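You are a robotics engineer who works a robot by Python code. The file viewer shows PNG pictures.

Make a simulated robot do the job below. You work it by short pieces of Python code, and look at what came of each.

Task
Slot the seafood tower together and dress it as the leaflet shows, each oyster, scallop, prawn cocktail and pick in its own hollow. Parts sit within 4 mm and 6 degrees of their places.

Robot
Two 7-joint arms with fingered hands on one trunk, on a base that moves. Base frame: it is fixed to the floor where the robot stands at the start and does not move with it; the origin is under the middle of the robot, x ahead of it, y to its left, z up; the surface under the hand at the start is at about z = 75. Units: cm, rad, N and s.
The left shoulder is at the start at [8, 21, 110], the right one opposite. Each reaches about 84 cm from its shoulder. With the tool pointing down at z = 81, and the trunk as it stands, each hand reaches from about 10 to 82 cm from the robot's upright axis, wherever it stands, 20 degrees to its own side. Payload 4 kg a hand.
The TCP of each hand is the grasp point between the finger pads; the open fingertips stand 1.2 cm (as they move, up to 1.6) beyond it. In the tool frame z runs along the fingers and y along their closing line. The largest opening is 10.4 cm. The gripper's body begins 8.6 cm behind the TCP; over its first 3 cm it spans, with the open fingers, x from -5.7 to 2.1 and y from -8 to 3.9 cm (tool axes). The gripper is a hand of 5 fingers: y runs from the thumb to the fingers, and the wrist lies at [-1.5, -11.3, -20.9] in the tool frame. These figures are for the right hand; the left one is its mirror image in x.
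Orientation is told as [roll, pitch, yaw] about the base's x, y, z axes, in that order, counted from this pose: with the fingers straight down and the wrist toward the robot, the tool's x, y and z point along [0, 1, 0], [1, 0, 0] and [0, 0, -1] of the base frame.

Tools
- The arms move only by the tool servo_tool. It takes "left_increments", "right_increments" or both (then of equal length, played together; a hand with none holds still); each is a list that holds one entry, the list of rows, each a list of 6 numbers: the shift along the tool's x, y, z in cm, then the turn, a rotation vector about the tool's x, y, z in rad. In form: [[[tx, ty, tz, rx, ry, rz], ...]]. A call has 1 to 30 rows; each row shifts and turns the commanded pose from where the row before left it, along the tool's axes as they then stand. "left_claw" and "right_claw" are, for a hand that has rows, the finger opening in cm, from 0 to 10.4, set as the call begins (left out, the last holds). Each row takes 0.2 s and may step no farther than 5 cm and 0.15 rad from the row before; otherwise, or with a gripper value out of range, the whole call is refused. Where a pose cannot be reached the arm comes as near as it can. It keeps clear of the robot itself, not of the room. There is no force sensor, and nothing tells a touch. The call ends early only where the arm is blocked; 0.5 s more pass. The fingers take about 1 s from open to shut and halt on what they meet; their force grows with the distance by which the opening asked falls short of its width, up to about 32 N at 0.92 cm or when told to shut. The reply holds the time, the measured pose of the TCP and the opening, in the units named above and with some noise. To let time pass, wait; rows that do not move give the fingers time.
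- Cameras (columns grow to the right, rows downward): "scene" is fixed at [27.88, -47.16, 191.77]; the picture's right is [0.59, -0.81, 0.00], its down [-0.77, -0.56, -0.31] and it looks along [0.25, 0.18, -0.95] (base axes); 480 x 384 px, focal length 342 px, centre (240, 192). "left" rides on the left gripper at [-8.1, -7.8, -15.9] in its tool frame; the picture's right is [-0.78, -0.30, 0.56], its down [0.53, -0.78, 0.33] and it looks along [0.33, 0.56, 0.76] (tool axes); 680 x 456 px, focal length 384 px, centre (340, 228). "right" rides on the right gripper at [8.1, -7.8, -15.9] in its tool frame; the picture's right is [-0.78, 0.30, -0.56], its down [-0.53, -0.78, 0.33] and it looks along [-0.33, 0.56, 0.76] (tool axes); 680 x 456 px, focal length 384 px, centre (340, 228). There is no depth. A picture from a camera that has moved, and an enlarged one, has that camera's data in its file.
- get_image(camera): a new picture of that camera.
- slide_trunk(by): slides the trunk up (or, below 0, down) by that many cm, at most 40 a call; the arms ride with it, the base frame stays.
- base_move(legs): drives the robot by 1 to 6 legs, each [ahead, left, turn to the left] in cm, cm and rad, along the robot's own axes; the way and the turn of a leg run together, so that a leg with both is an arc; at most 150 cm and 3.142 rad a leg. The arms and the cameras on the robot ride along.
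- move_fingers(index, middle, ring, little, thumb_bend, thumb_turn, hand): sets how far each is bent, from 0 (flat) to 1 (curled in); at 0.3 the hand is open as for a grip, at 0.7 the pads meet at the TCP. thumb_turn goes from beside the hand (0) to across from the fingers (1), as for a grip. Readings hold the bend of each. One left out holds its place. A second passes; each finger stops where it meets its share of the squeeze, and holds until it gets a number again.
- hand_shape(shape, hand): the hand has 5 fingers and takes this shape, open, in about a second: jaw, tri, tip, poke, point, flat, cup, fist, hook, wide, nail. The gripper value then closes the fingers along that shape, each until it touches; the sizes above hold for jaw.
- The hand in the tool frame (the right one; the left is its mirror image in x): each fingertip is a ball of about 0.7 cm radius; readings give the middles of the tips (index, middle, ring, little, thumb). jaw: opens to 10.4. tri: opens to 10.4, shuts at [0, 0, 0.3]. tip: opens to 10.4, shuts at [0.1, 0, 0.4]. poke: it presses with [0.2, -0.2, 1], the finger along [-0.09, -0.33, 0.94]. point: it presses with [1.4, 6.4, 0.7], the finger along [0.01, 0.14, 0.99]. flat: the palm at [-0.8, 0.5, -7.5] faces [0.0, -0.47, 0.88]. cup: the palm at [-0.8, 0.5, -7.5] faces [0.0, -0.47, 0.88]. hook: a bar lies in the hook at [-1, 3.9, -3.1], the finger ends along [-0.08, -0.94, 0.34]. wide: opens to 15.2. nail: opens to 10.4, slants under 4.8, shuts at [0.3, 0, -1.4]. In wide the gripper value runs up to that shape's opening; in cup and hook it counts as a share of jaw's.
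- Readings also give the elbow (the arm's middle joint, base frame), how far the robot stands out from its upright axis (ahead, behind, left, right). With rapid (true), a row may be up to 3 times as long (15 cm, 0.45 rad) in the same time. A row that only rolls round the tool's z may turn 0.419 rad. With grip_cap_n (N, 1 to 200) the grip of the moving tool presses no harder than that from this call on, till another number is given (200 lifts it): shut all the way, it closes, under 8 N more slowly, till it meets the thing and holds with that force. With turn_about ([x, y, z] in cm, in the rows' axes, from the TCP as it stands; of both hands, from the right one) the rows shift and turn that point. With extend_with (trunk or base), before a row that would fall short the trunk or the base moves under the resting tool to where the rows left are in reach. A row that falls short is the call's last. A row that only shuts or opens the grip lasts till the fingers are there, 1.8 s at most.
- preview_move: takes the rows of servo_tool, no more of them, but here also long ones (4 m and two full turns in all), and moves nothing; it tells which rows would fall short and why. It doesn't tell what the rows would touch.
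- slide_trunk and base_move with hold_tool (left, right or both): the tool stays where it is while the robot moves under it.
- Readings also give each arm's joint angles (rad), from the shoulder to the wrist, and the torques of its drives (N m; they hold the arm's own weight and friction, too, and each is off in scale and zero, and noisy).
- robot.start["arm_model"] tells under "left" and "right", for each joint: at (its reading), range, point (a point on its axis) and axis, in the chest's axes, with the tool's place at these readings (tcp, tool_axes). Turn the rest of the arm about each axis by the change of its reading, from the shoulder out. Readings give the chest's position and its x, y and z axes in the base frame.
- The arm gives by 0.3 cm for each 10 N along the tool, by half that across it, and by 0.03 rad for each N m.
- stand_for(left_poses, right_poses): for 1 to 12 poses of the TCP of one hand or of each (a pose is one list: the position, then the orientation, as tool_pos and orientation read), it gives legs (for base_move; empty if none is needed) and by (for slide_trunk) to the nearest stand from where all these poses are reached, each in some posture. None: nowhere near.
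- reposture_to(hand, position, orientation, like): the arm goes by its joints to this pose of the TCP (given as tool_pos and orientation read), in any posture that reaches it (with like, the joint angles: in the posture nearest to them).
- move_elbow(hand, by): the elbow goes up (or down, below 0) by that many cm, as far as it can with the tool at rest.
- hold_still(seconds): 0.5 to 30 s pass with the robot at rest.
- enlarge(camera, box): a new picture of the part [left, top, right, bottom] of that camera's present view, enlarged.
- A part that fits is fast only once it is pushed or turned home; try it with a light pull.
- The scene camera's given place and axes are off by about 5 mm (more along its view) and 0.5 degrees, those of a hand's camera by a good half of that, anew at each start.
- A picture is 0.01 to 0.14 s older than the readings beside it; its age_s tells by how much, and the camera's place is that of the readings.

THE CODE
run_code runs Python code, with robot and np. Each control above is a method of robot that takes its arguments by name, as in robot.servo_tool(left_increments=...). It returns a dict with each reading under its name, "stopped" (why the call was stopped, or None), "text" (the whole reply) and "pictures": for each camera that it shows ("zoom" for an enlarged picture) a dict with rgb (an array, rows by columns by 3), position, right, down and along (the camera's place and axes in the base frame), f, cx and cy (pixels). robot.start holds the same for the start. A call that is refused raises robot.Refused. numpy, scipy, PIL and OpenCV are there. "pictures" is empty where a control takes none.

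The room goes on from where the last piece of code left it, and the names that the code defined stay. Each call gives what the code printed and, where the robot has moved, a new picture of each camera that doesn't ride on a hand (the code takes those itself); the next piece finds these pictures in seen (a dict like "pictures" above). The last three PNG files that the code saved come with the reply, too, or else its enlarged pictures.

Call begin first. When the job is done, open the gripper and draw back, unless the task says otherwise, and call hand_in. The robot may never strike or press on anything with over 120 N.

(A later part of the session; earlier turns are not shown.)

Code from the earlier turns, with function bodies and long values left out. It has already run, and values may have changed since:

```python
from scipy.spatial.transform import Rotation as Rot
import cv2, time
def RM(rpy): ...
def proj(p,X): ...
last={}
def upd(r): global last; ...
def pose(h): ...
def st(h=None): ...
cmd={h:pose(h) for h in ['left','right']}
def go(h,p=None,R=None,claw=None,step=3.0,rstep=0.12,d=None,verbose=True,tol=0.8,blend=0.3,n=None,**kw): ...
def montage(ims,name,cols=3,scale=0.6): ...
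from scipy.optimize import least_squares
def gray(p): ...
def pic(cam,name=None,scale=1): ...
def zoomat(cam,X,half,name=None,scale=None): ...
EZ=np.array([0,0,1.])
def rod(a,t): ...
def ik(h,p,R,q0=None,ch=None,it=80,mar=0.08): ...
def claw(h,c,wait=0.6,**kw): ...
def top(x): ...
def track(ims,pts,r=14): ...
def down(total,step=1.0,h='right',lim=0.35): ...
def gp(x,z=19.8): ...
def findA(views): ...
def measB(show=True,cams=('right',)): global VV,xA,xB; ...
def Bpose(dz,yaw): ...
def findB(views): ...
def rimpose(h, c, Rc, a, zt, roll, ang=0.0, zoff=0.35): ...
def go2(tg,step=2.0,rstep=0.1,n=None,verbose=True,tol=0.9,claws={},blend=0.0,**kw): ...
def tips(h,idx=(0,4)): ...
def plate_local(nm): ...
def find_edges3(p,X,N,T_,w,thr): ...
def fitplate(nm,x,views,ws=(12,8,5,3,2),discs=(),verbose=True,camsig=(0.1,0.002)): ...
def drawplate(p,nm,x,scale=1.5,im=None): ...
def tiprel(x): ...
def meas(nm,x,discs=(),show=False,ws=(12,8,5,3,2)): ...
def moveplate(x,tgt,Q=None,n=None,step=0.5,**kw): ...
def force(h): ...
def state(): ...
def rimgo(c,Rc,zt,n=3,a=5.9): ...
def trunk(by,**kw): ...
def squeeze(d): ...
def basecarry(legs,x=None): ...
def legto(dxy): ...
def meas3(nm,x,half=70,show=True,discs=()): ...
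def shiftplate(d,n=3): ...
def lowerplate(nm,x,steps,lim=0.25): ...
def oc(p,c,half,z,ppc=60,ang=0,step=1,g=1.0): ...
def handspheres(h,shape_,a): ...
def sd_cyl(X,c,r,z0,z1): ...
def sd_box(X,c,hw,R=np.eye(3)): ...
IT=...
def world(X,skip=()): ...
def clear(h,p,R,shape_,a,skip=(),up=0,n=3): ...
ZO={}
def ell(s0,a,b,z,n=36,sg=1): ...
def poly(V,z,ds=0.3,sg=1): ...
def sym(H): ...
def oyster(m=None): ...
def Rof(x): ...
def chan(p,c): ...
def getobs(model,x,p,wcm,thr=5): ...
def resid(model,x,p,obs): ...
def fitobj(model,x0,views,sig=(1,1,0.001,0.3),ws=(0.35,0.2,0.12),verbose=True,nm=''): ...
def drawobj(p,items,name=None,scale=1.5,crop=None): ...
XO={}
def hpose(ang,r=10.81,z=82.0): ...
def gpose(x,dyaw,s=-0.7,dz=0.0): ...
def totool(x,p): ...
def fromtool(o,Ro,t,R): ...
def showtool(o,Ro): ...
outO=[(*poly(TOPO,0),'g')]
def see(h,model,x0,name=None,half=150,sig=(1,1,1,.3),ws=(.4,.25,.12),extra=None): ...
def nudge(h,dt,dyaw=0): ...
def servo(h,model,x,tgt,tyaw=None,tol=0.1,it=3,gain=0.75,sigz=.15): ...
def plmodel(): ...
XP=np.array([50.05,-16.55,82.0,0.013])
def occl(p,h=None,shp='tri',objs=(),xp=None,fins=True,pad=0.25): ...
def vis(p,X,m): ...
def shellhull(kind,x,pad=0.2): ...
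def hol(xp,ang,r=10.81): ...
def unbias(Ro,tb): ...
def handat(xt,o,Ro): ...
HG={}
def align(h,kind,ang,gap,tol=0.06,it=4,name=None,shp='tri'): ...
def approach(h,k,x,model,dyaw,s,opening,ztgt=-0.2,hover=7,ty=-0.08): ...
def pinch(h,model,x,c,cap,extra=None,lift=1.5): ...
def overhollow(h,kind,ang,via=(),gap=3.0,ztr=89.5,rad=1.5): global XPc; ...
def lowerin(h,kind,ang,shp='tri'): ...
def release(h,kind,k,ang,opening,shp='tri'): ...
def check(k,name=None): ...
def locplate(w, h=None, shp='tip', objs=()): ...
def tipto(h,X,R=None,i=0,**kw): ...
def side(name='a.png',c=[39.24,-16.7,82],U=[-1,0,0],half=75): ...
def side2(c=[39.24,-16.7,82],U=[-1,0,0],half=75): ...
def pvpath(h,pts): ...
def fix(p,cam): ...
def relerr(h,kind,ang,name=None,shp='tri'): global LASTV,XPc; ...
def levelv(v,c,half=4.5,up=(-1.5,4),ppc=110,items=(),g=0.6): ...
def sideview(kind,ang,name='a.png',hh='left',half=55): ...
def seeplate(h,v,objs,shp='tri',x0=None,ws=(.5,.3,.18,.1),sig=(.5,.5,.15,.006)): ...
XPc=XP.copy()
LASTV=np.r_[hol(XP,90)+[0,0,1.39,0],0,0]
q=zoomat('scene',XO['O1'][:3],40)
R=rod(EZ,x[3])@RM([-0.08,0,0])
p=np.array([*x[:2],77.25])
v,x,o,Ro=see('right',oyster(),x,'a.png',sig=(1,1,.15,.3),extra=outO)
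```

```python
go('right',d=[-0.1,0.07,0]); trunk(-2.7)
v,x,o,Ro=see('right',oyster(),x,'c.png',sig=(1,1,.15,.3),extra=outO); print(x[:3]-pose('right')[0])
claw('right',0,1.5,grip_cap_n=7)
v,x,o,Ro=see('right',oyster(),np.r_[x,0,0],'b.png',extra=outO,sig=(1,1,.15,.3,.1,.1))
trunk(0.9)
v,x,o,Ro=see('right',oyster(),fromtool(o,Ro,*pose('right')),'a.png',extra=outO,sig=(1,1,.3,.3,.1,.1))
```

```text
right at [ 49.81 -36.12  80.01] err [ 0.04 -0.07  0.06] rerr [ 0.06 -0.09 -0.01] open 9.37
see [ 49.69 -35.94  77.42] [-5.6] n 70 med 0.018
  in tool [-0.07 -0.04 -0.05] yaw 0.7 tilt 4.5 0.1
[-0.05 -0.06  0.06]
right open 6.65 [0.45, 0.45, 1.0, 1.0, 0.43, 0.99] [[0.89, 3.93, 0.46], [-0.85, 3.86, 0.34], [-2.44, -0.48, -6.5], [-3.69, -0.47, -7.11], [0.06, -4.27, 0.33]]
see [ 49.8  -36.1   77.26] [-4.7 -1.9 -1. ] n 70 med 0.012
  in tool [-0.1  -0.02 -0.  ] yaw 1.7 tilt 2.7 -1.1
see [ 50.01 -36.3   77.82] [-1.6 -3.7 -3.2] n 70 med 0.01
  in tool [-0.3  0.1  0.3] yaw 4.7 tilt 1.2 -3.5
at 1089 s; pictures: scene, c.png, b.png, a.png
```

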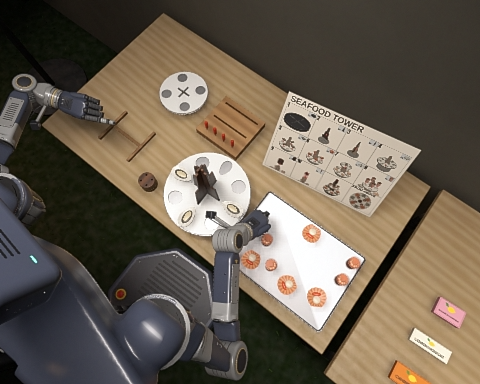

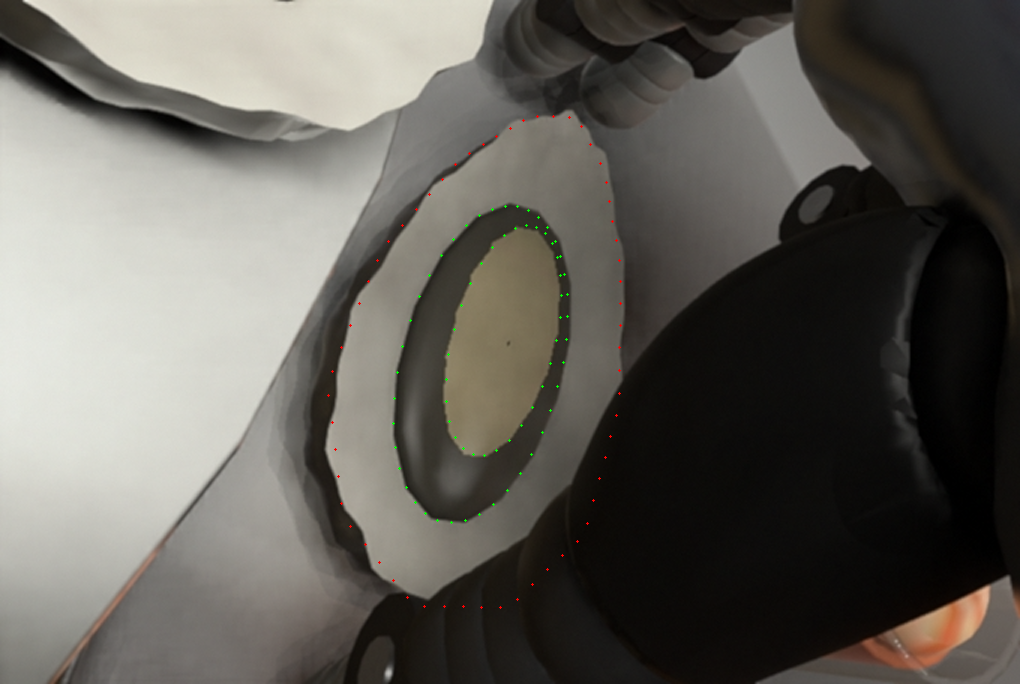

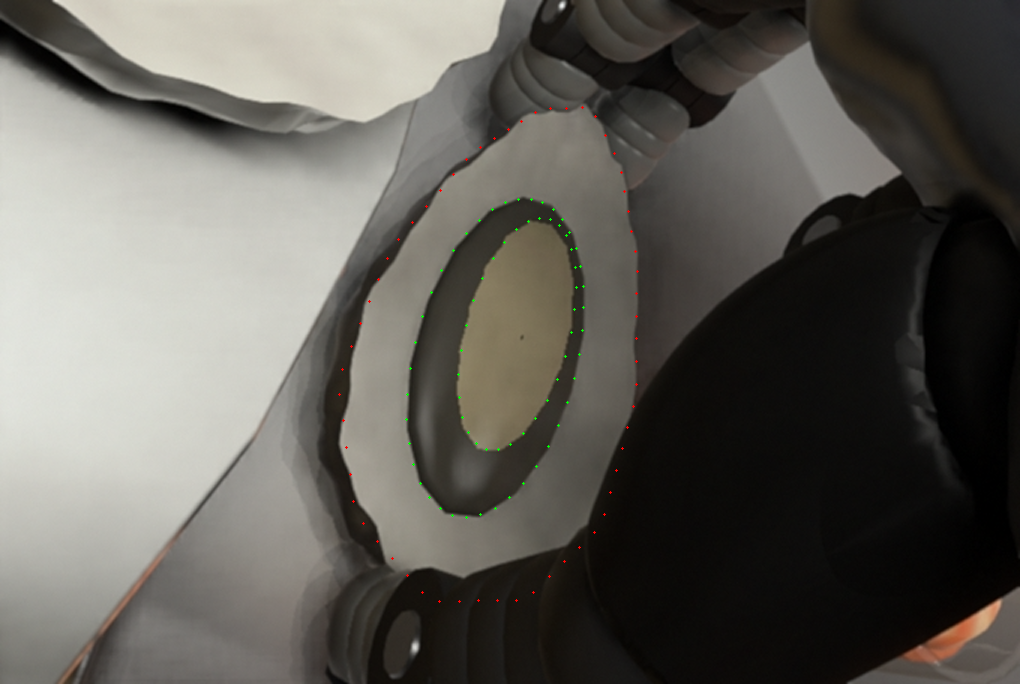

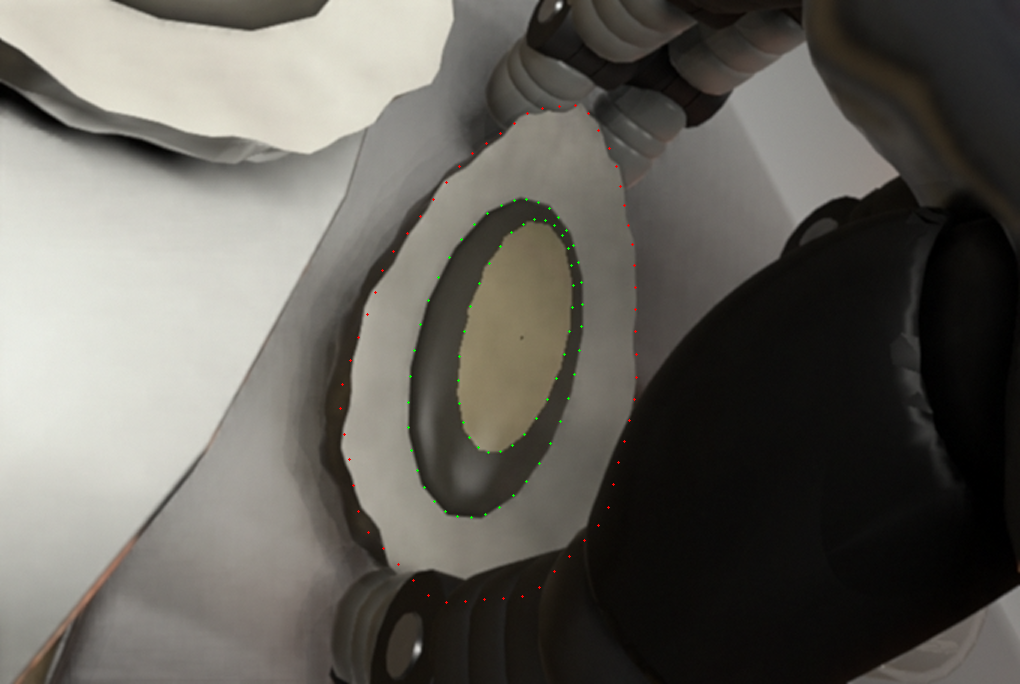

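```python
p0,R0_=cmd['right']
go('right',[57.5,-37.5,p0[2]+0.2],step=1.5)
R=rod(EZ,np.radians(112))@RM([0,0,0])
go('right',[57.5,-39,p0[2]+0.2],rod(EZ,np.radians(60))@RM([-0.06,0,0]),rstep=0.1)
go('right',[57,-42,p0[2]+0.2],rod(EZ,np.radians(112))@RM([-0.07,0,0]),rstep=0.1)
dz=pose('right')[0][2]-77.35; print(dz)
trunk(-dz)
claw('right',9.0,0.8)
v,x,o,Ro=see('right',oyster(),np.array([*pose('right')[0][:2],77.35,np.radians(112)]),'a.png',sig=(1,1,.15,.3),extra=outO,ws=(.6,.4,.25,.12))
trunk(4); XO['O1']=x; IT['O1']=[*x[:3],np.degrees(x[3])]
```

```text
right at [ 57.6  -37.57  78.28] err [ 0.1  -0.07 -0.07] rerr [ 0.07 -0.03  0.11] open 6.67
right at [ 57.69 -38.91  78.24] err [ 0.19  0.09 -0.11] rerr [0.06 0.1  0.05] open 6.97
right at [ 57.08 -42.15  78.21] err [ 0.08 -0.15 -0.14] rerr [ 0.17  0.5  -0.1 ] open 6.94
0.8599999999999994
right open 9.11 [0.35, 0.35, 0.95, 0.96, 0.35, 0.98] [[0.84, 5.24, 0.43], [-0.88, 5.16, 0.46], [-2.51, -0.7, -5.6], [-3.55, -0.8, -6.13], [-0.02, -5.34, 0.18]]
see [ 57.19 -42.07  77.36] [114.3] n 69 med 0.019
  in tool [-0.12 -0.12  0.09] yaw 2.5 tilt 3.9 0.4
at 1104 s; pictures: scene, a.png
```

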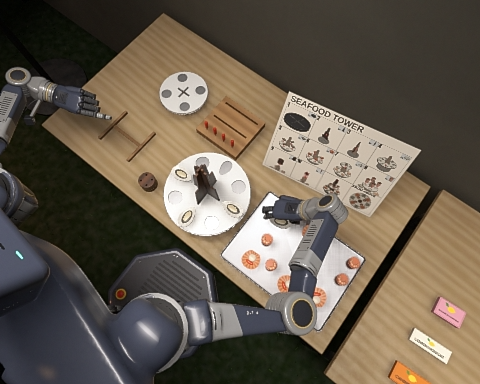

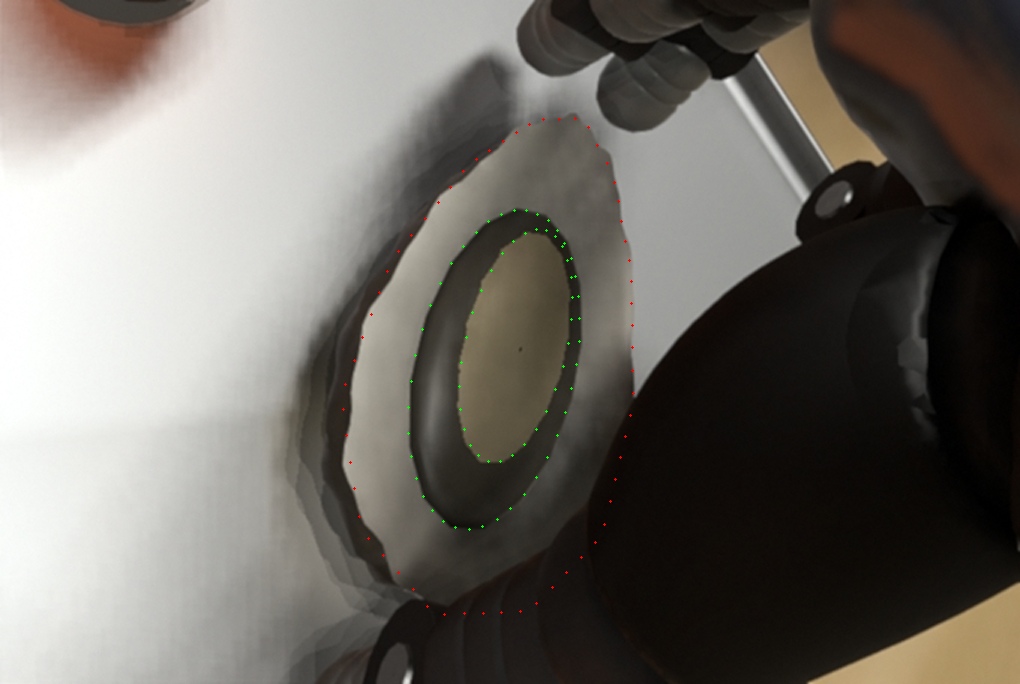

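```python
def selfcal(model,x,v,mask=None):
    R=Rof(x); out=[]
    for (i,ok,E,n,ppc),(X,N,c) in zip(getobs(model,x,v,0.15),model):
        X=X[ok];N=N[ok]; W=X@R.T+x[:3]; u0=proj(v,W); u1=proj(v,W+0.01*N@R.T)
        t=((E-u0)*n).sum(1)/(((u1-u0)*n).sum(1)/0.01); g=np.abs(t)<0.15
        if mask is not None: g&=vis(v,W,mask)
        out.append(((X+t[:,None]*N)[g],N[g],c))
    return out
HM={}
def track(h,name=None,extra=None,verbose=True):
    o,Ro=HG[h]; x0=fromtool(o,Ro,*pose(h)); v=zoomat(h,x0[:3],150)
    x=fitobj(HM[h],x0,[v],sig=(1,1,1,.3,.3,.3),ws=(.4,.25,.12),verbose=False)
    xa=fromtool(*HG0[h],*pose(h)); s=np.array([.3,.3,.15,.08,.05,.05])
    O=getobs(HM[h],x,v,0.1)
    def res(y):
        r=resid(HM[h],y,v,O); return np.r_[np.sign(r)*0.03*np.sqrt(np.log1p((r/0.03)**2))/0.05,(y-xa)/s]
    xa[3]=x[3]+(xa[3]-x[3]+np.pi)%(2*np.pi)-np.pi
    x=least_squares(res,x,x_scale=s).x; o,Ro=totool(x,v); HG[h]=(o,Ro)
    if verbose:
        dR=np.degrees(Rot.from_matrix(Ro@HG0[h][1].T).as_rotvec())
        print('  track',o.round(2),'moved',(o-HG0[h][0]).round(2),'turn',dR.round(1),'n',sum(k[1].sum() for k in O),'med %.3f'%np.median(np.abs(resid(HM[h],x,v,O))),'open',last[h+'_opening'])
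    if name: drawobj(v,[(HM[h],x)]+([(extra,x)] if extra else []),name)
    return x
HG0={}
def pinch(h,model,x,c,cap,extra=None,lift=1.2,shp='tri'):
    v,x,o,Ro=see(h,model,x[:4],None,sig=(1,1,.1,.3))
    HM[h]=selfcal(model,x,v); HG[h]=HG0[h]=(o,Ro); drawobj(v,[(HM[h],x)],'c.png')
    claw(h,c,1.5,grip_cap_n=cap); track(h,'b.png',extra)
    trunk(lift); track(h)
    upd(robot.hold_still(seconds=2)); return track(h,'a.png',extra)
def relerr(h,kind,ang,name=None,shp='tri'):
    global XPc,LASTV
    x=track(h); w=pic(h); xp,mod=seeplate(h,w,[shellhull(kind,x)],shp,XPc); XPc=xp
    M=Rof(x); e=Rot.from_matrix(M).as_euler('XYZ'); xh=hol(xp,ang)
    foot=x[:3]+M@[0,0,-2.04]; d=foot-xh[:3]; dy=(e[2]-xh[3]+np.pi)%(2*np.pi)-np.pi
    print('  foot-hollow',d.round(2),'yaw %.1f tilt %.1f %.1f'%tuple(np.degrees([dy,e[0],e[1]])))
    if name: drawobj(w,[(mod,xp),(HM[h],x)],name)
    Q=rod(EZ,XP[3]-xp[3]); LASTV=np.r_[XP[:3]+Q@(x[:3]-xp[:3]),x[3]+XP[3]-xp[3],x[4:]]
    return d,dy,e[:2],foot-w['tcp'][0]
TB=np.zeros(2)
go('right',d=[0,0,4])
p,R=gpose(XO['O1'],-90,-0.5); go('right',p+[0,0,8],R,claw=6.4)
pg,Rg=gpose(hol(XP,0)+[0,0,1.4,0],-90)
pvpath('right',[([62,-32,89.5],RM([0,0,1.2])),(pg+[1.5,0,6],Rg),(pg+[0,0,3],Rg)])
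v,x,o,Ro=approach('right','O1',XO['O1'],oyster(),-90,-0.5,6.4,ztgt=-0.15)
x=pinch('right',oyster(),x,3.8,12,outO)
```

```text
right at [ 57.02 -42.    85.37] err [-0.    0.05 -0.08] rerr [ 0.28  0.11 -0.19] open 9.11
right at [ 57.5  -42.52  85.43] err [0.1  0.01 0.07] rerr [ 0.13 -0.01 -0.38] open 6.5
every row is in reach
right fingertips at the last pose, as now bent (base frame): [[60.7, -12.6, 86.1], [62.5, -12.5, 86.1], [64.1, -17.1, 92.1], [65.2, -17.2, 92.7], [61.7, -20.3, 86.2]]
right at [ 57.4  -42.57  84.22] err [-0.   -0.04 -0.14] rerr [ 0.07 -0.16 -0.1 ] open 6.5
see [ 57.35 -42.23  77.38] [114.5] n 70 med 0.011
  in tool [0.33 0.07 6.84] yaw 90.3 tilt -0.0 0.2
right at [ 57.69 -42.82  79.9 ] err [ 0.08 -0.19 -0.07] rerr [0.1  0.05 0.04] open 6.51
see [ 57.38 -42.22  77.54] [114.5] n 70 med 0.013
  in tool [ 0.67 -0.04  2.36] yaw 89.9 tilt -0.1 0.0
see [ 57.33 -42.25  77.44] [114.8] n 70 med 0.015
  in tool [ 0.69 -0.06 -0.1 ] yaw 90.2 tilt -0.1 0.0
right at [ 57.73 -42.58  77.41] err [ 0.17 -0.09 -0.11] rerr [ 0.1   0.05 -0.16] open 6.51
see [ 57.41 -42.11  77.5 ] [114.6] n 70 med 0.015
  in tool [ 0.56 -0.1  -0.08] yaw 90.0 tilt -0.1 0.0
see [ 57.35 -42.17  77.51] [114.6] n 70 med 0.014
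  in tool [ 0.49 -0.08 -0.15] yaw 90.0 tilt -0.1 0.0
see [ 57.34 -42.17  77.51] [114.7] n 70 med 0.015
  in tool [ 0.5  -0.08 -0.15] yaw 90.0 tilt -0.1 0.0
right open 3.9 [0.56, 0.56, 1.0, 1.0, 0.55, 1.0] [[0.88, 2.54, 0.43], [-0.93, 2.52, 0.36], [-2.48, -0.45, -6.57], [-3.7, -0.64, -7.1], [0.02, -2.97, 0.27]]
  track [ 0.48 -0.11 -0.16] moved [-0.02 -0.02 -0.01] turn [ 0.1 -0.4  0.8] n 70 med 0.002 open 3.9
  track [ 0.48 -0.11 -0.17] moved [-0.01 -0.03 -0.02] turn [ 0.2 -0.2  1. ] n 70 med 0.002 open 3.93
  track [ 0.48 -0.11 -0.17] moved [-0.01 -0.02 -0.02] turn [ 0.2 -0.2  1. ] n 70 med 0.001 open 3.93
at 1127 s; pictures: scene, c.png, b.png, a.png
```

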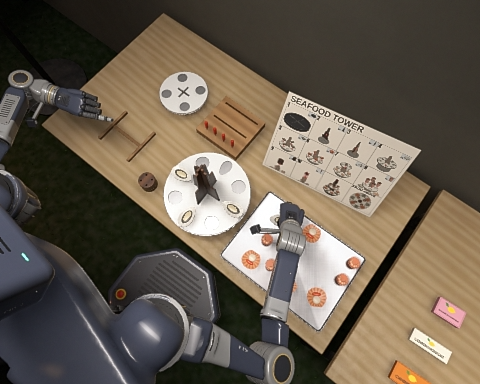

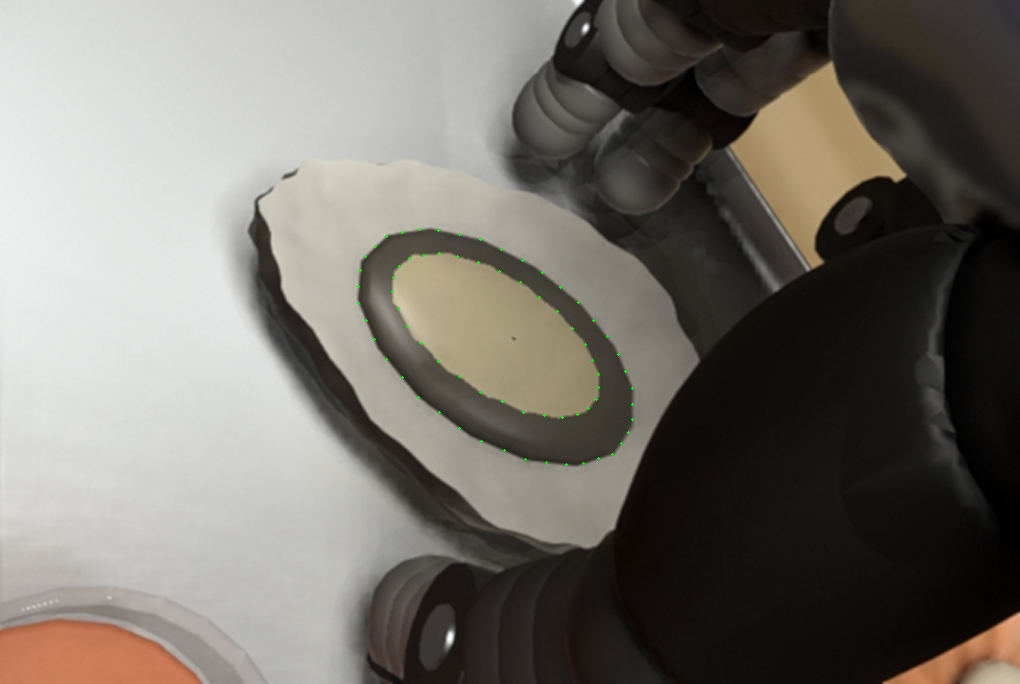

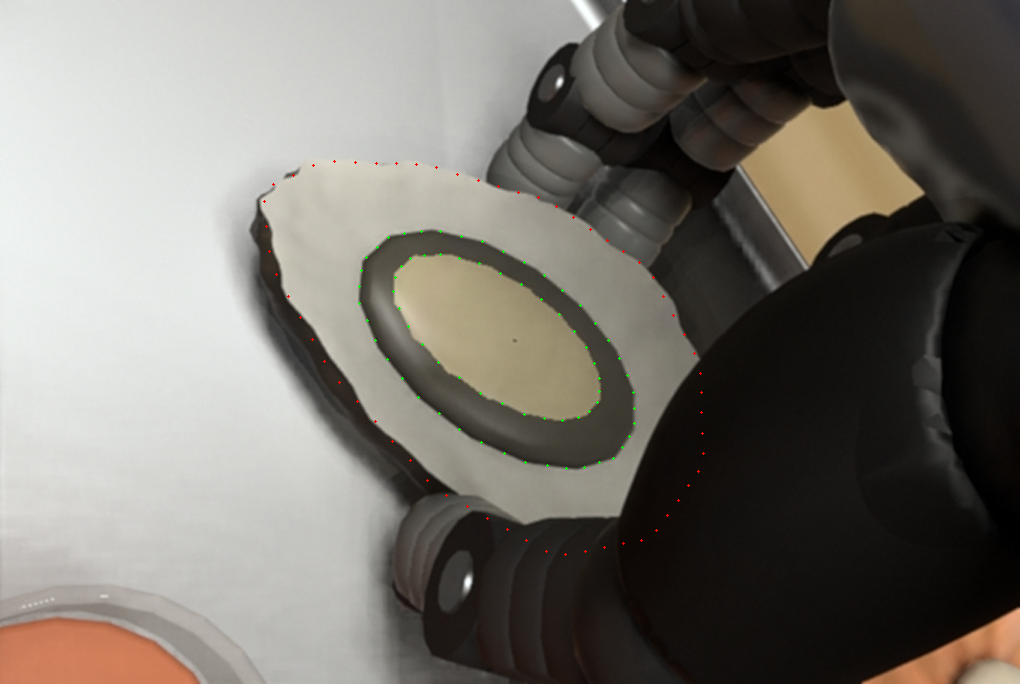

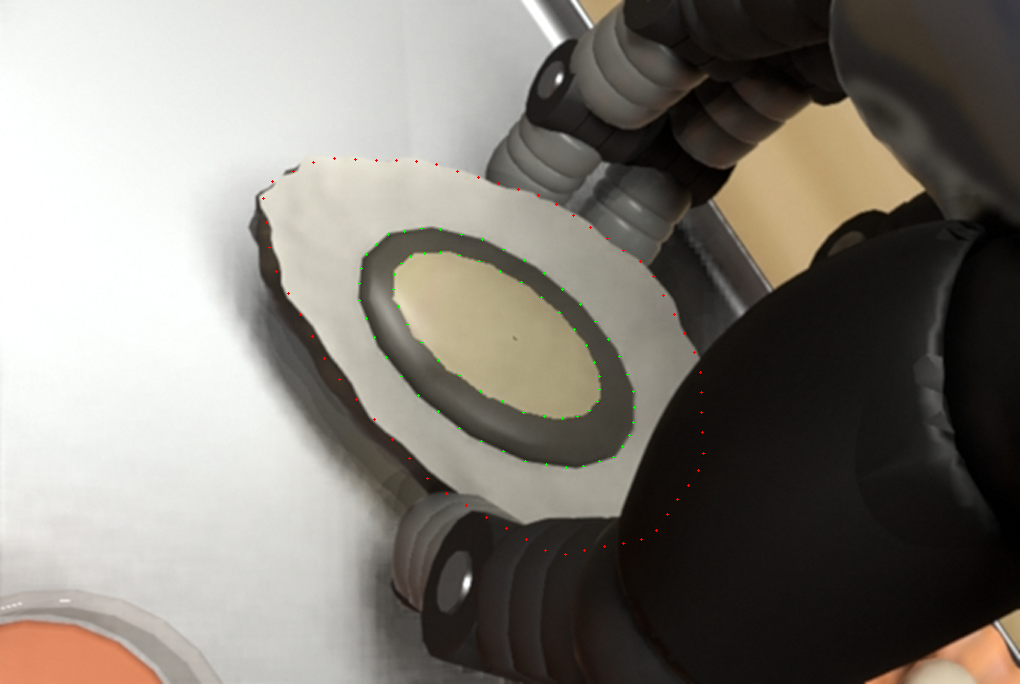

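```python
RAYB=0.12
def relerr(h,kind,ang,name=None,shp='tri'):
    global XPc,LASTV
    x=track(h); w=pic(h); r=x[:3]-w['position']; x=x.copy(); xd=x.copy(); x[:3]+=RAYB*r/-r[2]
    xp,mod=seeplate(h,w,[shellhull(kind,x)],shp,XPc); XPc=xp
    M=Rof(x); e=Rot.from_matrix(M).as_euler('XYZ'); xh=hol(xp,ang)
    foot=x[:3]+M@[0,0,-2.04]; d=foot-xh[:3]; dy=(e[2]-xh[3]+np.pi)%(2*np.pi)-np.pi
    print('  foot-hollow',d.round(2),'yaw %.1f tilt %.1f %.1f'%tuple(np.degrees([dy,e[0],e[1]])))
    if name: drawobj(w,[(mod,xp),(HM[h],xd)],name)
    Q=rod(EZ,XP[3]-xp[3]); LASTV=np.r_[XP[:3]+Q@(x[:3]-xp[:3]),x[3]+XP[3]-xp[3],x[4:]]
    return d,dy,e[:2],foot-w['tcp'][0]
trunk(2.5)
overhollow('right','O',0,via=[((62,-32),70)])
d=align('right','O',0,3,tol=0.3,it=1)
trunk(-(d[2]-0.5))
d=align('right','O',0,0.5,name='c.png',tol=0.06)
vl=sideview('O',0)
```

```text
right at [ 62.01 -16.2   86.66] err [ 0.22  0.09 -0.21] rerr [0.29 0.3  0.19] open 4.02
  track [ 0.48 -0.12 -0.17] moved [-0.02 -0.04 -0.02] turn [ 0.2 -1.1  1.2] n 67 med 0.002 open 4.02
plate 93 [ 49.88 -16.38  81.94] [0.5] n 92 med 0.012
  foot-hollow [0.93 0.01 2.73] yaw 0.2 tilt 0.3 -0.6
  track [ 0.45 -0.16 -0.18] moved [-0.05 -0.08 -0.03] turn [ 0.3 -1.7  0.9] n 68 med 0.002 open 3.89
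plate 86 [ 49.84 -16.34  81.95] [0.5] n 86 med 0.013
  foot-hollow [ 0.18 -0.12  2.87] yaw 0.6 tilt 0.2 -1.3
  track [ 0.47 -0.15 -0.18] moved [-0.02 -0.07 -0.03] turn [ 0.6 -1.4  1.1] n 68 med 0.002 open 3.86
plate 74 [ 50.06 -16.4   81.88] [0.5] n 71 med 0.009
  foot-hollow [ 0.13 -0.07  0.5 ] yaw 0.4 tilt -0.1 -0.9
  track [ 0.44 -0.15 -0.17] moved [-0.05 -0.07 -0.02] turn [ 0.7 -2.   1.5] n 68 med 0.003 open 3.8
plate 69 [ 49.91 -16.33  81.95] [0.5] n 69 med 0.009
  foot-hollow [ 0.14 -0.11  0.59] yaw -0.1 tilt -0.2 -1.5
  track [ 0.44 -0.15 -0.18] moved [-0.05 -0.06 -0.03] turn [ 0.9 -2.6  1.3] n 69 med 0.002 open 3.92
plate 74 [ 49.97 -16.26  81.94] [0.6] n 74 med 0.008
  foot-hollow [0.04 0.04 0.62] yaw 0.1 tilt -0.4 -0.8
plate 173 [ 49.97 -16.61  81.95] [0.6] n 166 med 0.028
at 1149 s; pictures: scene, c.png, a.png
```

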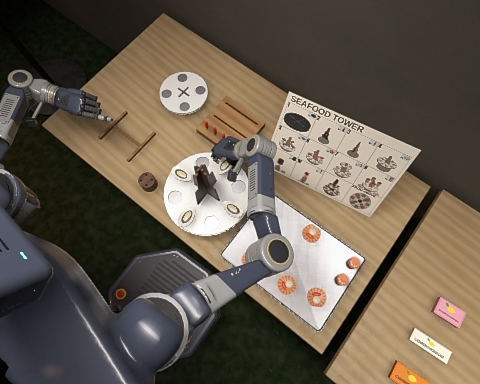

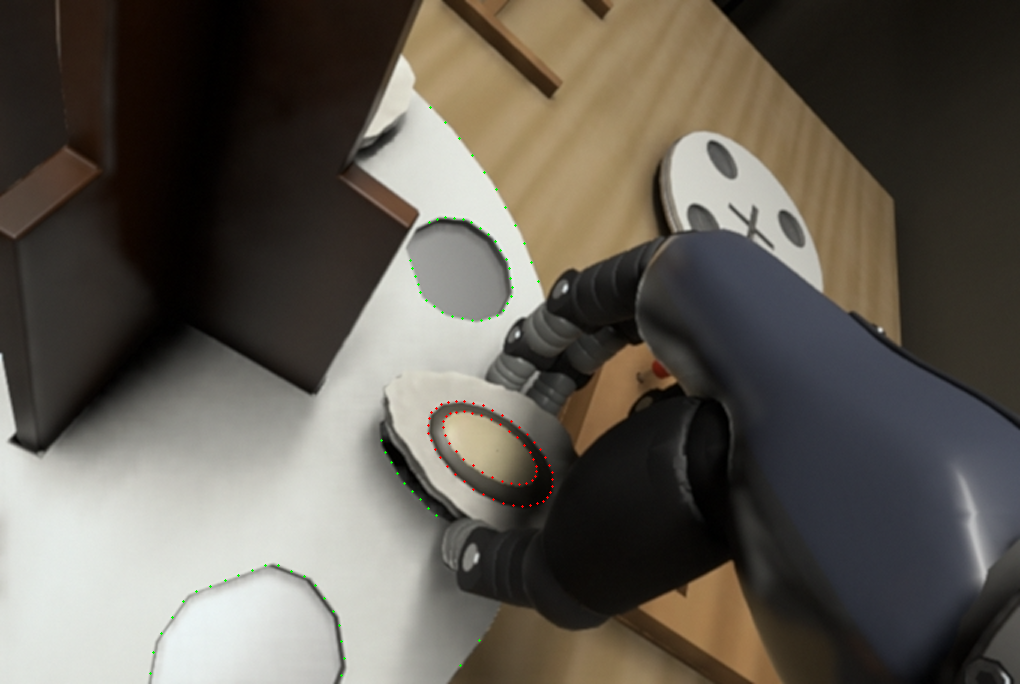

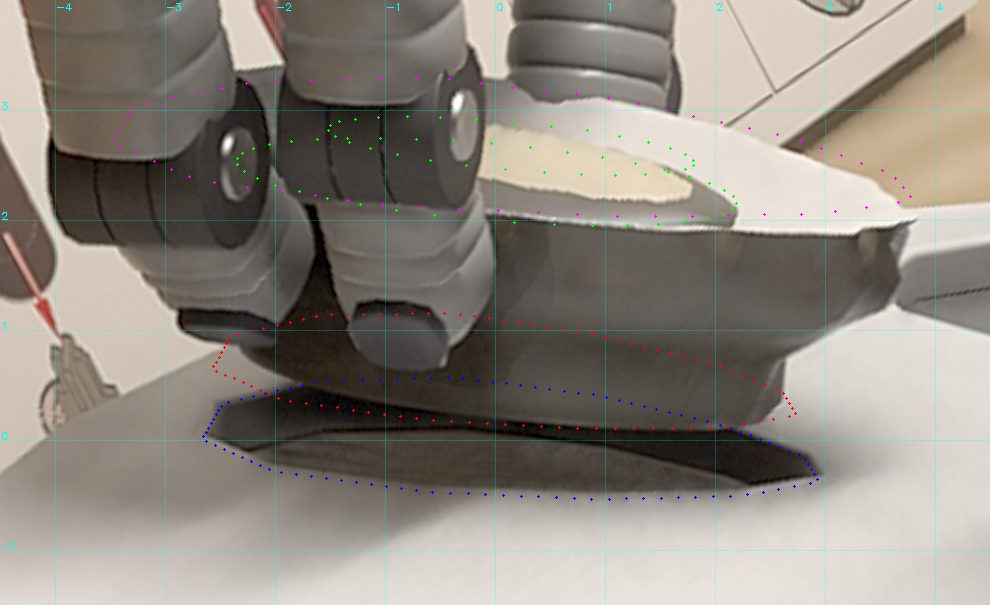

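```python
trunk(-0.7); d,dy,tl,arm=relerr('right','O',0)
trunk(-(d[2]+0.52)); d,dy,tl,arm=relerr('right','O',0)
vl=sideview('O',0,'a.png')
if d[2]<-0.35:
    claw('right',6.2,0.8); d,dy,tl,arm=relerr('right','O',0); LASTV=np.r_[hol(XP,0)+[0,0,1.39,0],0,0]; vl=sideview('O',0,'b.png')
```

```text
track [ 0.43 -0.14 -0.18] moved [-0.07 -0.06 -0.03] turn [ 0.9 -2.9  1.6] n 67 med 0.003 open 3.75
plate 64 [ 49.95 -16.35  81.93] [0.6] n 63 med 0.009
  foot-hollow [ 0.04  0.06 -0.07] yaw -0.2 tilt -0.4 -1.1
  track [ 0.43 -0.15 -0.2 ] moved [-0.07 -0.06 -0.05] turn [ 0.7 -2.7  1.5] n 67 med 0.003 open 3.91
plate 65 [ 49.98 -16.47  82.  ] [0.5] n 63 med 0.01
  foot-hollow [ 0.    0.03 -0.49] yaw -0.1 tilt -0.3 -0.9
plate 146 [ 49.99 -16.6   82.06] [0.6] n 143 med 0.022
right open 6.21 [0.46, 0.46, 0.95, 0.96, 0.46, 0.99] [[0.92, 3.78, 0.41], [-0.79, 3.77, 0.49], [-2.51, -0.66, -5.62], [-3.71, -0.92, -6.16], [0.04, -3.9, 0.24]]
  track [ 0.41 -0.18 -0.14] moved [-0.09 -0.1   0.01] turn [ 0.8 -0.9  2.1] n 68 med 0.002 open 6.21
plate 64 [ 49.96 -16.43  81.91] [0.5] n 60 med 0.01
  foot-hollow [-0.02  0.02 -0.6 ] yaw -0.8 tilt -0.4 0.9
plate 148 [ 49.99 -16.58  82.05] [0.7] n 142 med 0.019
at 1160 s; pictures: scene, a.png, b.png
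```

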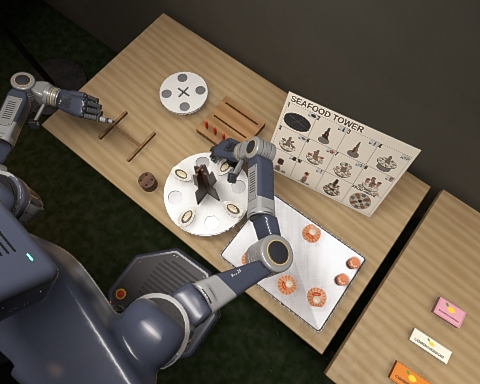

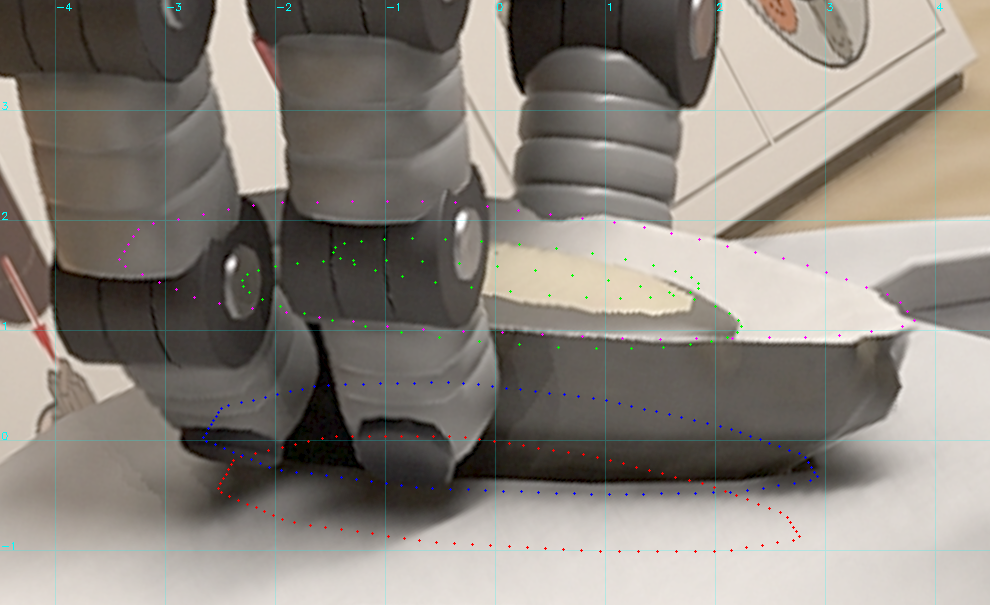

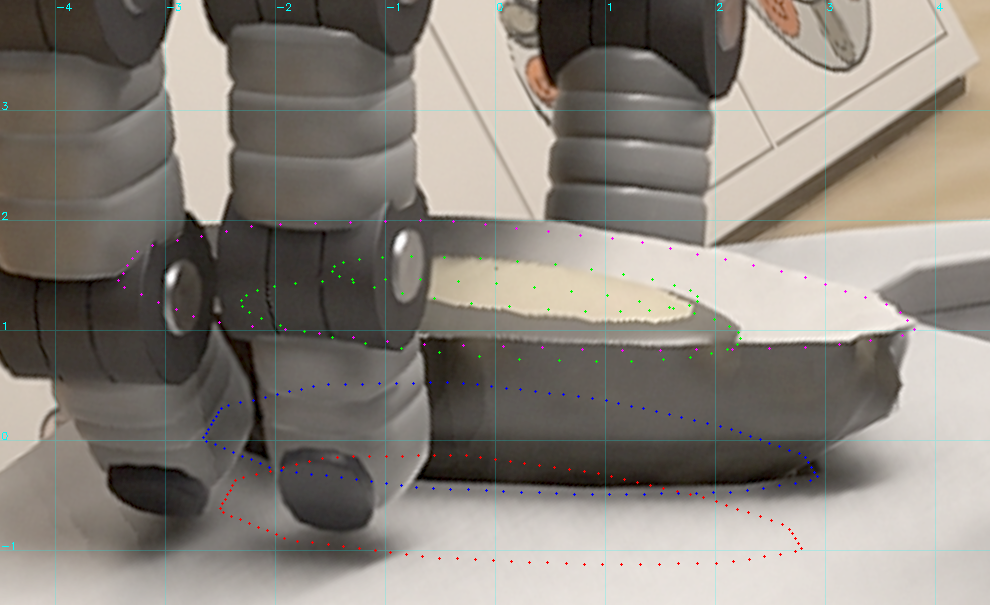

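```python
release('right','O','O1',0,6.2)
go('right',[62,-32,92],RM([0,0,1.2])); go('right',[52,-62,97],RM([0,0,0.5]))
montage([check(k) for k in ['O1','O2','O3','O4']],'a.png',2,0.55)
def chan(p,c):
    if c=='g': return gray(p)
    if 'ch'+c not in p:
        I=cv2.GaussianBlur(p['rgb'].astype(np.float32),(0,0),0.8)
        p['ch'+c]={'o':200*(I[...,0]-I[...,2])/(I.sum(2)/3+25),'r':200*(I[...,0]-I[...,1])/(I.sum(2)/3+25),'u':I[...,0]-I[...,2]}[c]
    return p['ch'+c]
TOPS=sym([(2.97,1.45),(1.95,2.52),(.26,3.1),(-1.45,2.88),(-2.72,1.72),(-3.12,0)])
MS=np.array([0.8,1.24,1.24,0.1, -0.97,0.55,1.45,0.0])
def scallop0(): return [(*poly(TOPS,0,.25),'u'),(*ell(*MS[:4],28,-1),'o'),(*ell(*MS[4:],24,1),'r')]
scallop=scallop0
XS={}
for k in ['S1','S2','S3','S4']:
    XS[k]=fitobj(scallop(),[*IT[k][:3],np.radians(IT[k][3])],[ZO[k]],nm=k)
montage([drawobj(ZO[k],[(scallop(),XS[k])],scale=2)[184:584,280:680] for k in XS],'b.png',2,1.3)
```

```text
right open 6.21 [0.46, 0.46, 0.95, 0.96, 0.46, 0.99] [[0.92, 3.78, 0.41], [-0.79, 3.77, 0.49], [-2.51, -0.66, -5.62], [-3.71, -0.92, -6.16], [0.04, -3.9, 0.24]]
right at [ 62.52 -32.1   91.78] err [ 0.52 -0.1  -0.22] rerr [ 0.2   0.04 -0.11] open 6.22
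right at [ 52.03 -61.97  96.99] err [ 0.03  0.03 -0.01] rerr [-0.14  0.25  0.4 ] open 6.22
O1 off [0.04 0.05] yaw -1.9
O2 off [ 0.06 -0.02] yaw 1.2
O3 off [-0.05 -0.02] yaw 2.1
O4 off [-0.06 -0.05] yaw 2.7
S1 [ 40.81 -41.37  77.35] [2.6] n 122 med 0.031
S2 [ 59.9  -52.92  77.35] [-2.3] n 120 med 0.037
S3 [ 41.05 -55.34  77.35] [-36.7] n 120 med 0.03
S4 [ 43.38 -65.18  77.35] [-150.2] n 117 med 0.038
at 1173 s; pictures: scene, a.png, b.png
```

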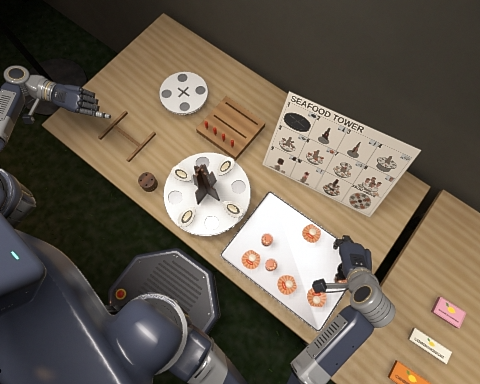

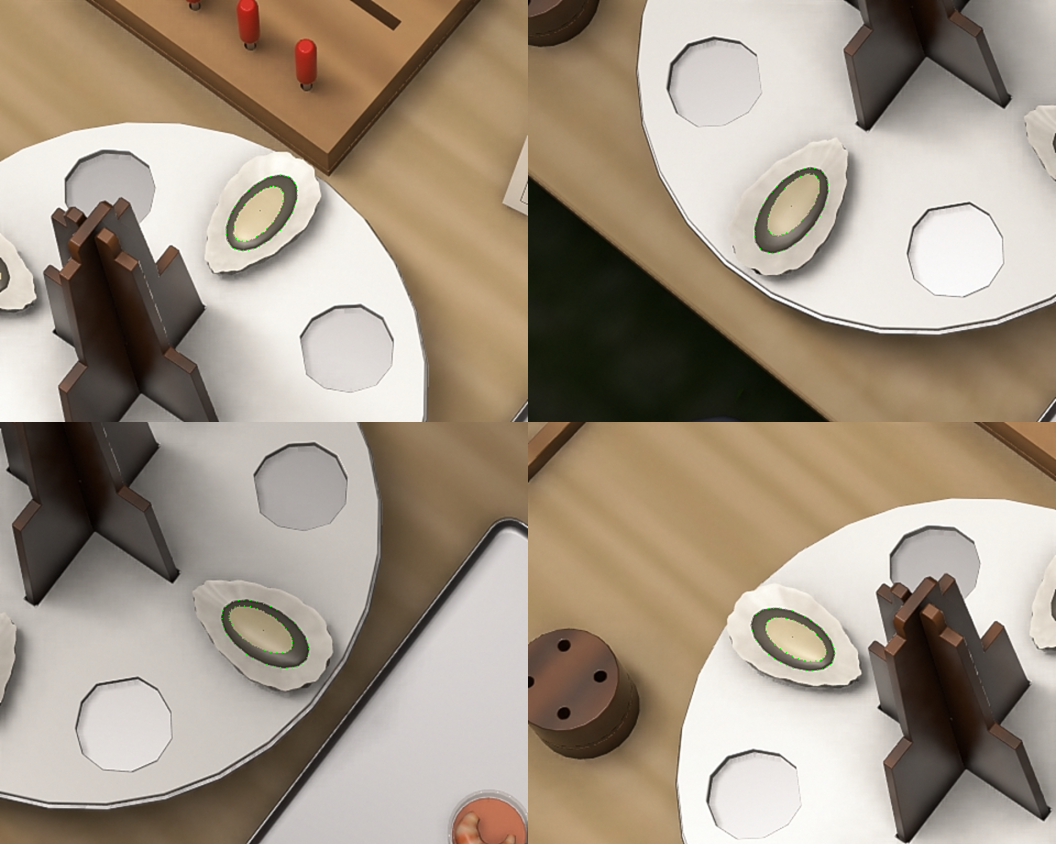

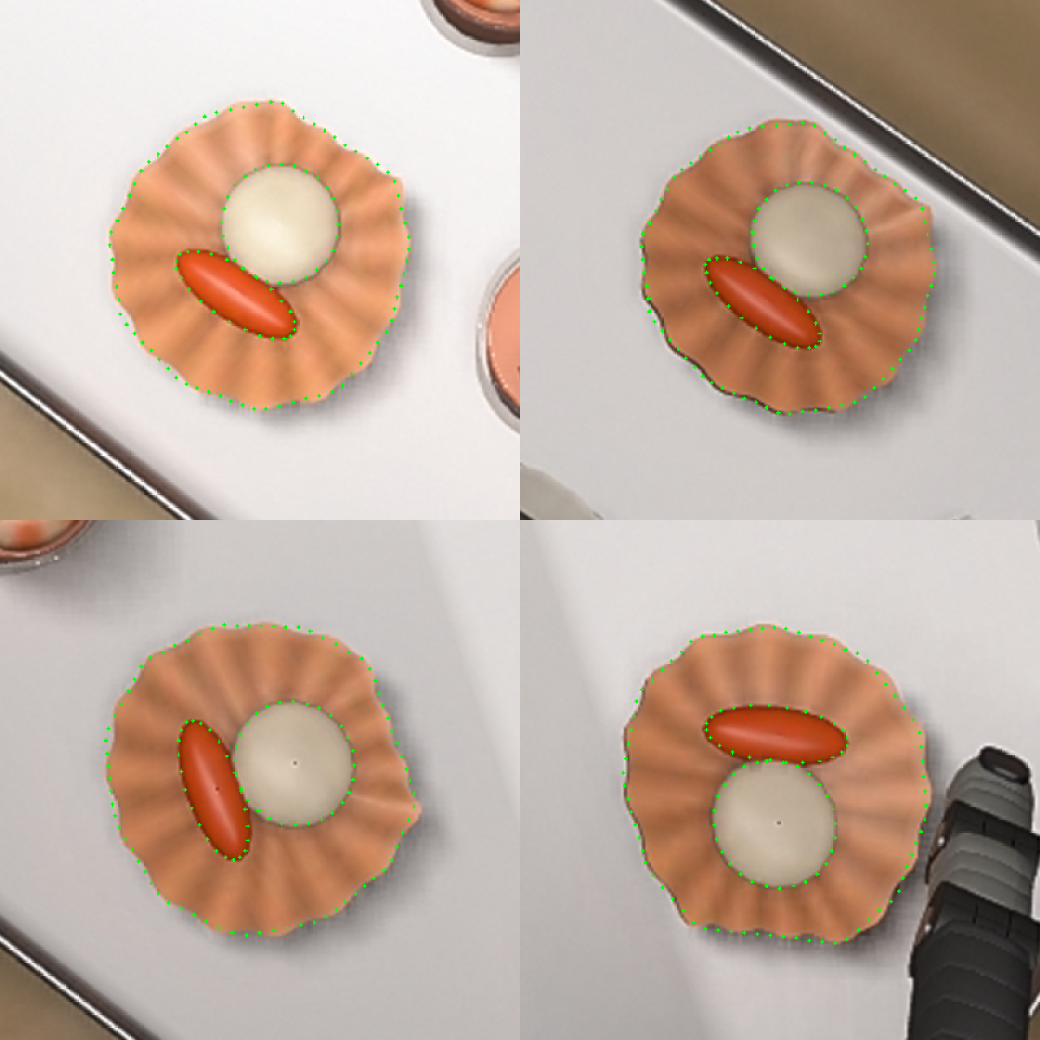

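```python
SM=selfcal(scallop0(),XS['S3'],ZO['S3']); print([len(m[0]) for m in SM])
def scallop(): return SM
for k in XS: XS[k]=fitobj(scallop(),XS[k],[ZO[k]],nm=k); IT[k]=[*XS[k][:3],np.degrees(XS[k][3])]
wrap=lambda a:(a+180)%360-180
yaws=np.arange(-30,121,15)
print('yaw',yaws)
for k in XS:
    print(k,[clear('right',np.array([*XS[k][:2],77.2]),RM([0,0,np.radians(y)]),'tri',4.45,skip=(k,'table'),up=8,n=1)[0][0] for y in yaws],round(IT[k][3]))
for ang in (45,135,225,315):
    xh=hol(XP,ang); print(ang,[clear('right',np.array([*xh[:2],83.3]),RM([0,0,np.radians(y)]),'tri',4.3,skip=('big',),up=8,n=1)[0][0] for y in yaws],wrap(ang+180))
```

```text
[71, 27, 24]
S1 [ 40.81 -41.37  77.35] [2.7] n 122 med 0.005
S2 [ 59.91 -52.92  77.35] [-2.2] n 122 med 0.013
S3 [ 41.05 -55.34  77.35] [-36.7] n 121 med 0.001
S4 [ 43.42 -65.21  77.35] [-150.2] n 122 med 0.019
yaw [-30 -15   0  15  30  45  60  75  90 105 120]
S1 [0.15, -0.08, -0.43, -0.24, 0.31, 0.83, 0.83, 0.68, -0.44, -1.11, -0.82] 3
S2 [-0.17, -0.15, -0.05, -0.17, -0.15, -0.17, 0.09, 0.83, 0.83, 0.83, 0.46] -2
S3 [0.83, 0.53, 0.44, 0.62, 0.83, 0.83, 0.38, -0.59, -0.9, 0.01, 0.83] -37
S4 [0.83, 0.73, 0.83, 0.83, 0.83, 0.83, 0.83, 0.83, 0.78, 0.83, 0.83] -150
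45 [0.23, 0.23, -0.95, -3.16, -4.29, -4.38, -2.66, -2.02, -2.19, -1.24, 0.23] -135
135 [0.23, 0.23, 0.23, 0.23, 0.14, 0.23, 0.23, 0.23, -0.83, -3.05, -4.24] -45
225 [0.23, 0.06, 0.07, 0.23, 0.23, 0.23, 0.23, 0.23, 0.23, 0.23, 0.14] 45
315 [-2.55, -2.14, -2.3, -1.13, 0.23, 0.23, 0.23, 0.14, 0.15, 0.23, 0.23] 135
at 1173 s; pictures: none, as the robot has not moved
```

```python
def clr(h,p,yaw,a,skip=(),shp='tri',up=8):
    return [c for c in clear(h,np.array(p),RM([0,0,np.radians(yaw)]) if np.isscalar(yaw) else yaw,shp,a,skip=skip,up=up,n=6) if c[1] not in skip][0]
yaws=np.arange(-75,151,15)
print('yaw',yaws)
for k in XS: print(k,[clr('right',[*XS[k][:2],77.2],y,4.45,(k,'table'))[0] for y in yaws],round(IT[k][3]))
for ang in (45,135,225,315):
    xh=hol(XP,ang); print(ang,[clr('right',[*xh[:2],83.3],y,4.3,('big',))[0] for y in yaws],wrap(ang+180))
    print('   reach',[int(ik('right',[*xh[:2],86],RM([0,0,np.radians(y)]),q0=[1.0,1.1,-1.2,1.2,1.4,-1.3,-0.5-np.radians(y)*0.7])[1]<0.01) for y in yaws])
st()
```

```text
yaw [-75 -60 -45 -30 -15   0  15  30  45  60  75  90 105 120 135 150]
S1 [-1.36, -1.93, -1.0, 0.15, -0.08, -0.43, -0.24, 0.31, 0.97, 0.97, 0.68, -0.44, -1.11, -0.82, 0.06, -0.12] 3
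S2 [0.64, -0.1, -0.17, -0.17, -0.15, -0.05, -0.17, -0.15, -0.17, 0.09, 0.98, 2.08, 1.43, 0.46, -0.11, -0.13] -2
S3 [0.93, 0.93, 1.52, 0.89, 0.53, 0.44, 0.62, 1.07, 0.95, 0.38, -0.59, -0.9, 0.01, 1.0, 0.61, 0.51] -37
S4 [0.65, 0.89, 1.44, 1.37, 0.73, 0.99, 2.03, 2.19, 1.89, 1.25, 0.88, 0.78, 0.93, 0.93, 1.62, 1.85] -150
45 [0.25, 0.14, 0.37, 0.9, 0.8, -0.95, -3.16, -4.29, -4.38, -2.66, -2.02, -2.19, -1.24, 0.87, 1.0, 0.61] -135
   reach [1, 1, 1, 1, 1, 1, 1, 1, 1, 1, 1, 1, 1, 1, 1, 0]
135 [0.68, 1.11, 1.59, 2.07, 1.26, 0.81, 0.25, 0.14, 0.37, 0.9, 0.8, -0.83, -3.05, -4.24, -4.37, -2.66] -45
   reach [0, 1, 1, 1, 1, 1, 1, 1, 1, 1, 1, 1, 1, 1, 1, 1]
225 [-1.16, 0.87, 0.99, 0.56, 0.06, 0.07, 0.63, 1.21, 1.7, 2.07, 1.26, 0.81, 0.25, 0.14, 0.37, 0.89] 45
   reach [0, 1, 1, 1, 1, 1, 1, 1, 1, 1, 1, 1, 1, 1, 1, 1]
315 [-3.16, -4.31, -4.35, -2.55, -2.14, -2.3, -1.13, 0.85, 1.0, 0.61, 0.14, 0.15, 0.68, 1.16, 1.7, 2.07] 135
   reach [1, 1, 1, 1, 1, 1, 1, 1, 1, 1, 1, 1, 1, 1, 1, 1]
left pos [48.42, 23.38, 95.54] rpy [0.511, -0.581, -1.601] open 9.09 q [1.504, 1.012, -1.346, 1.019, 2.283, -1.681, -2.157] elb [13.51, 30.25, 107.76]
right pos [52.03, -61.97, 96.99] rpy [0.0, 0.005, 0.507] open 6.22 q [1.56, 1.206, -1.361, 1.433, 1.593, -1.22, -0.733] elb [12.95, -65.11, 113.07]
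at 1173 s; pictures: none, as the robot has not moved
```

```python
x=XS['S2']; dy=103-np.degrees(x[3]); p,R=gpose(x,dy,0)
go('right',p+[-2,-3,14],R,claw=7.5); go('right',p+[0,0,7],R)
xh=hol(XP,45); Rg=RM([0,0,np.radians(-30)])
pvpath('right',[([38,-33,89.5],RM([0,0,1.5])),([36,-14,89.5],RM([0,0,0.8])),([45,-1,89.5],RM([0,0,0.1])),([58.6,-7.8,89.5],Rg),([*xh[:2],86],Rg)])
v=zoomat('right',x[:3],150); VS1=v
for i in range(3): fitobj([SM[i]],x,[v],sig=(1,1,.001,.001),ws=(.6,.4,.25,.12),nm=i)
x1=fitobj([SM[0]],x,[v],sig=(1,1,.15,.1),ws=(.6,.4,.25,.12))
drawobj(v,[(SM,x1)],'a.png');
```

```text
right at [ 57.92 -55.71  91.45] err [0.01 0.21 0.1 ] rerr [ 0.12 -0.03  0.13] open 7.51
right at [ 59.94 -53.14  84.57] err [ 0.03 -0.22  0.22] rerr [ 0.04 -0.17  0.02] open 7.52
every row is in reach
right fingertips at the last pose, as now bent (base frame): [[61.9, -10.2, 85.6], [61.1, -11.7, 85.6], [55.8, -10.6, 91.6], [55.0, -11.5, 92.2], [53.7, -6.5, 85.7]]
0 [ 59.75 -52.83  77.35] [-2.2] n 71 med 0.015
1 [ 59.72 -52.95  77.35] [-2.2] n 27 med 0.013
2 [ 59.73 -52.93  77.35] [-2.2] n 24 med 0.006
 [ 59.72 -52.86  77.45] [-2.5] n 71 med 0.005
at 1181 s; pictures: scene, a.png
```

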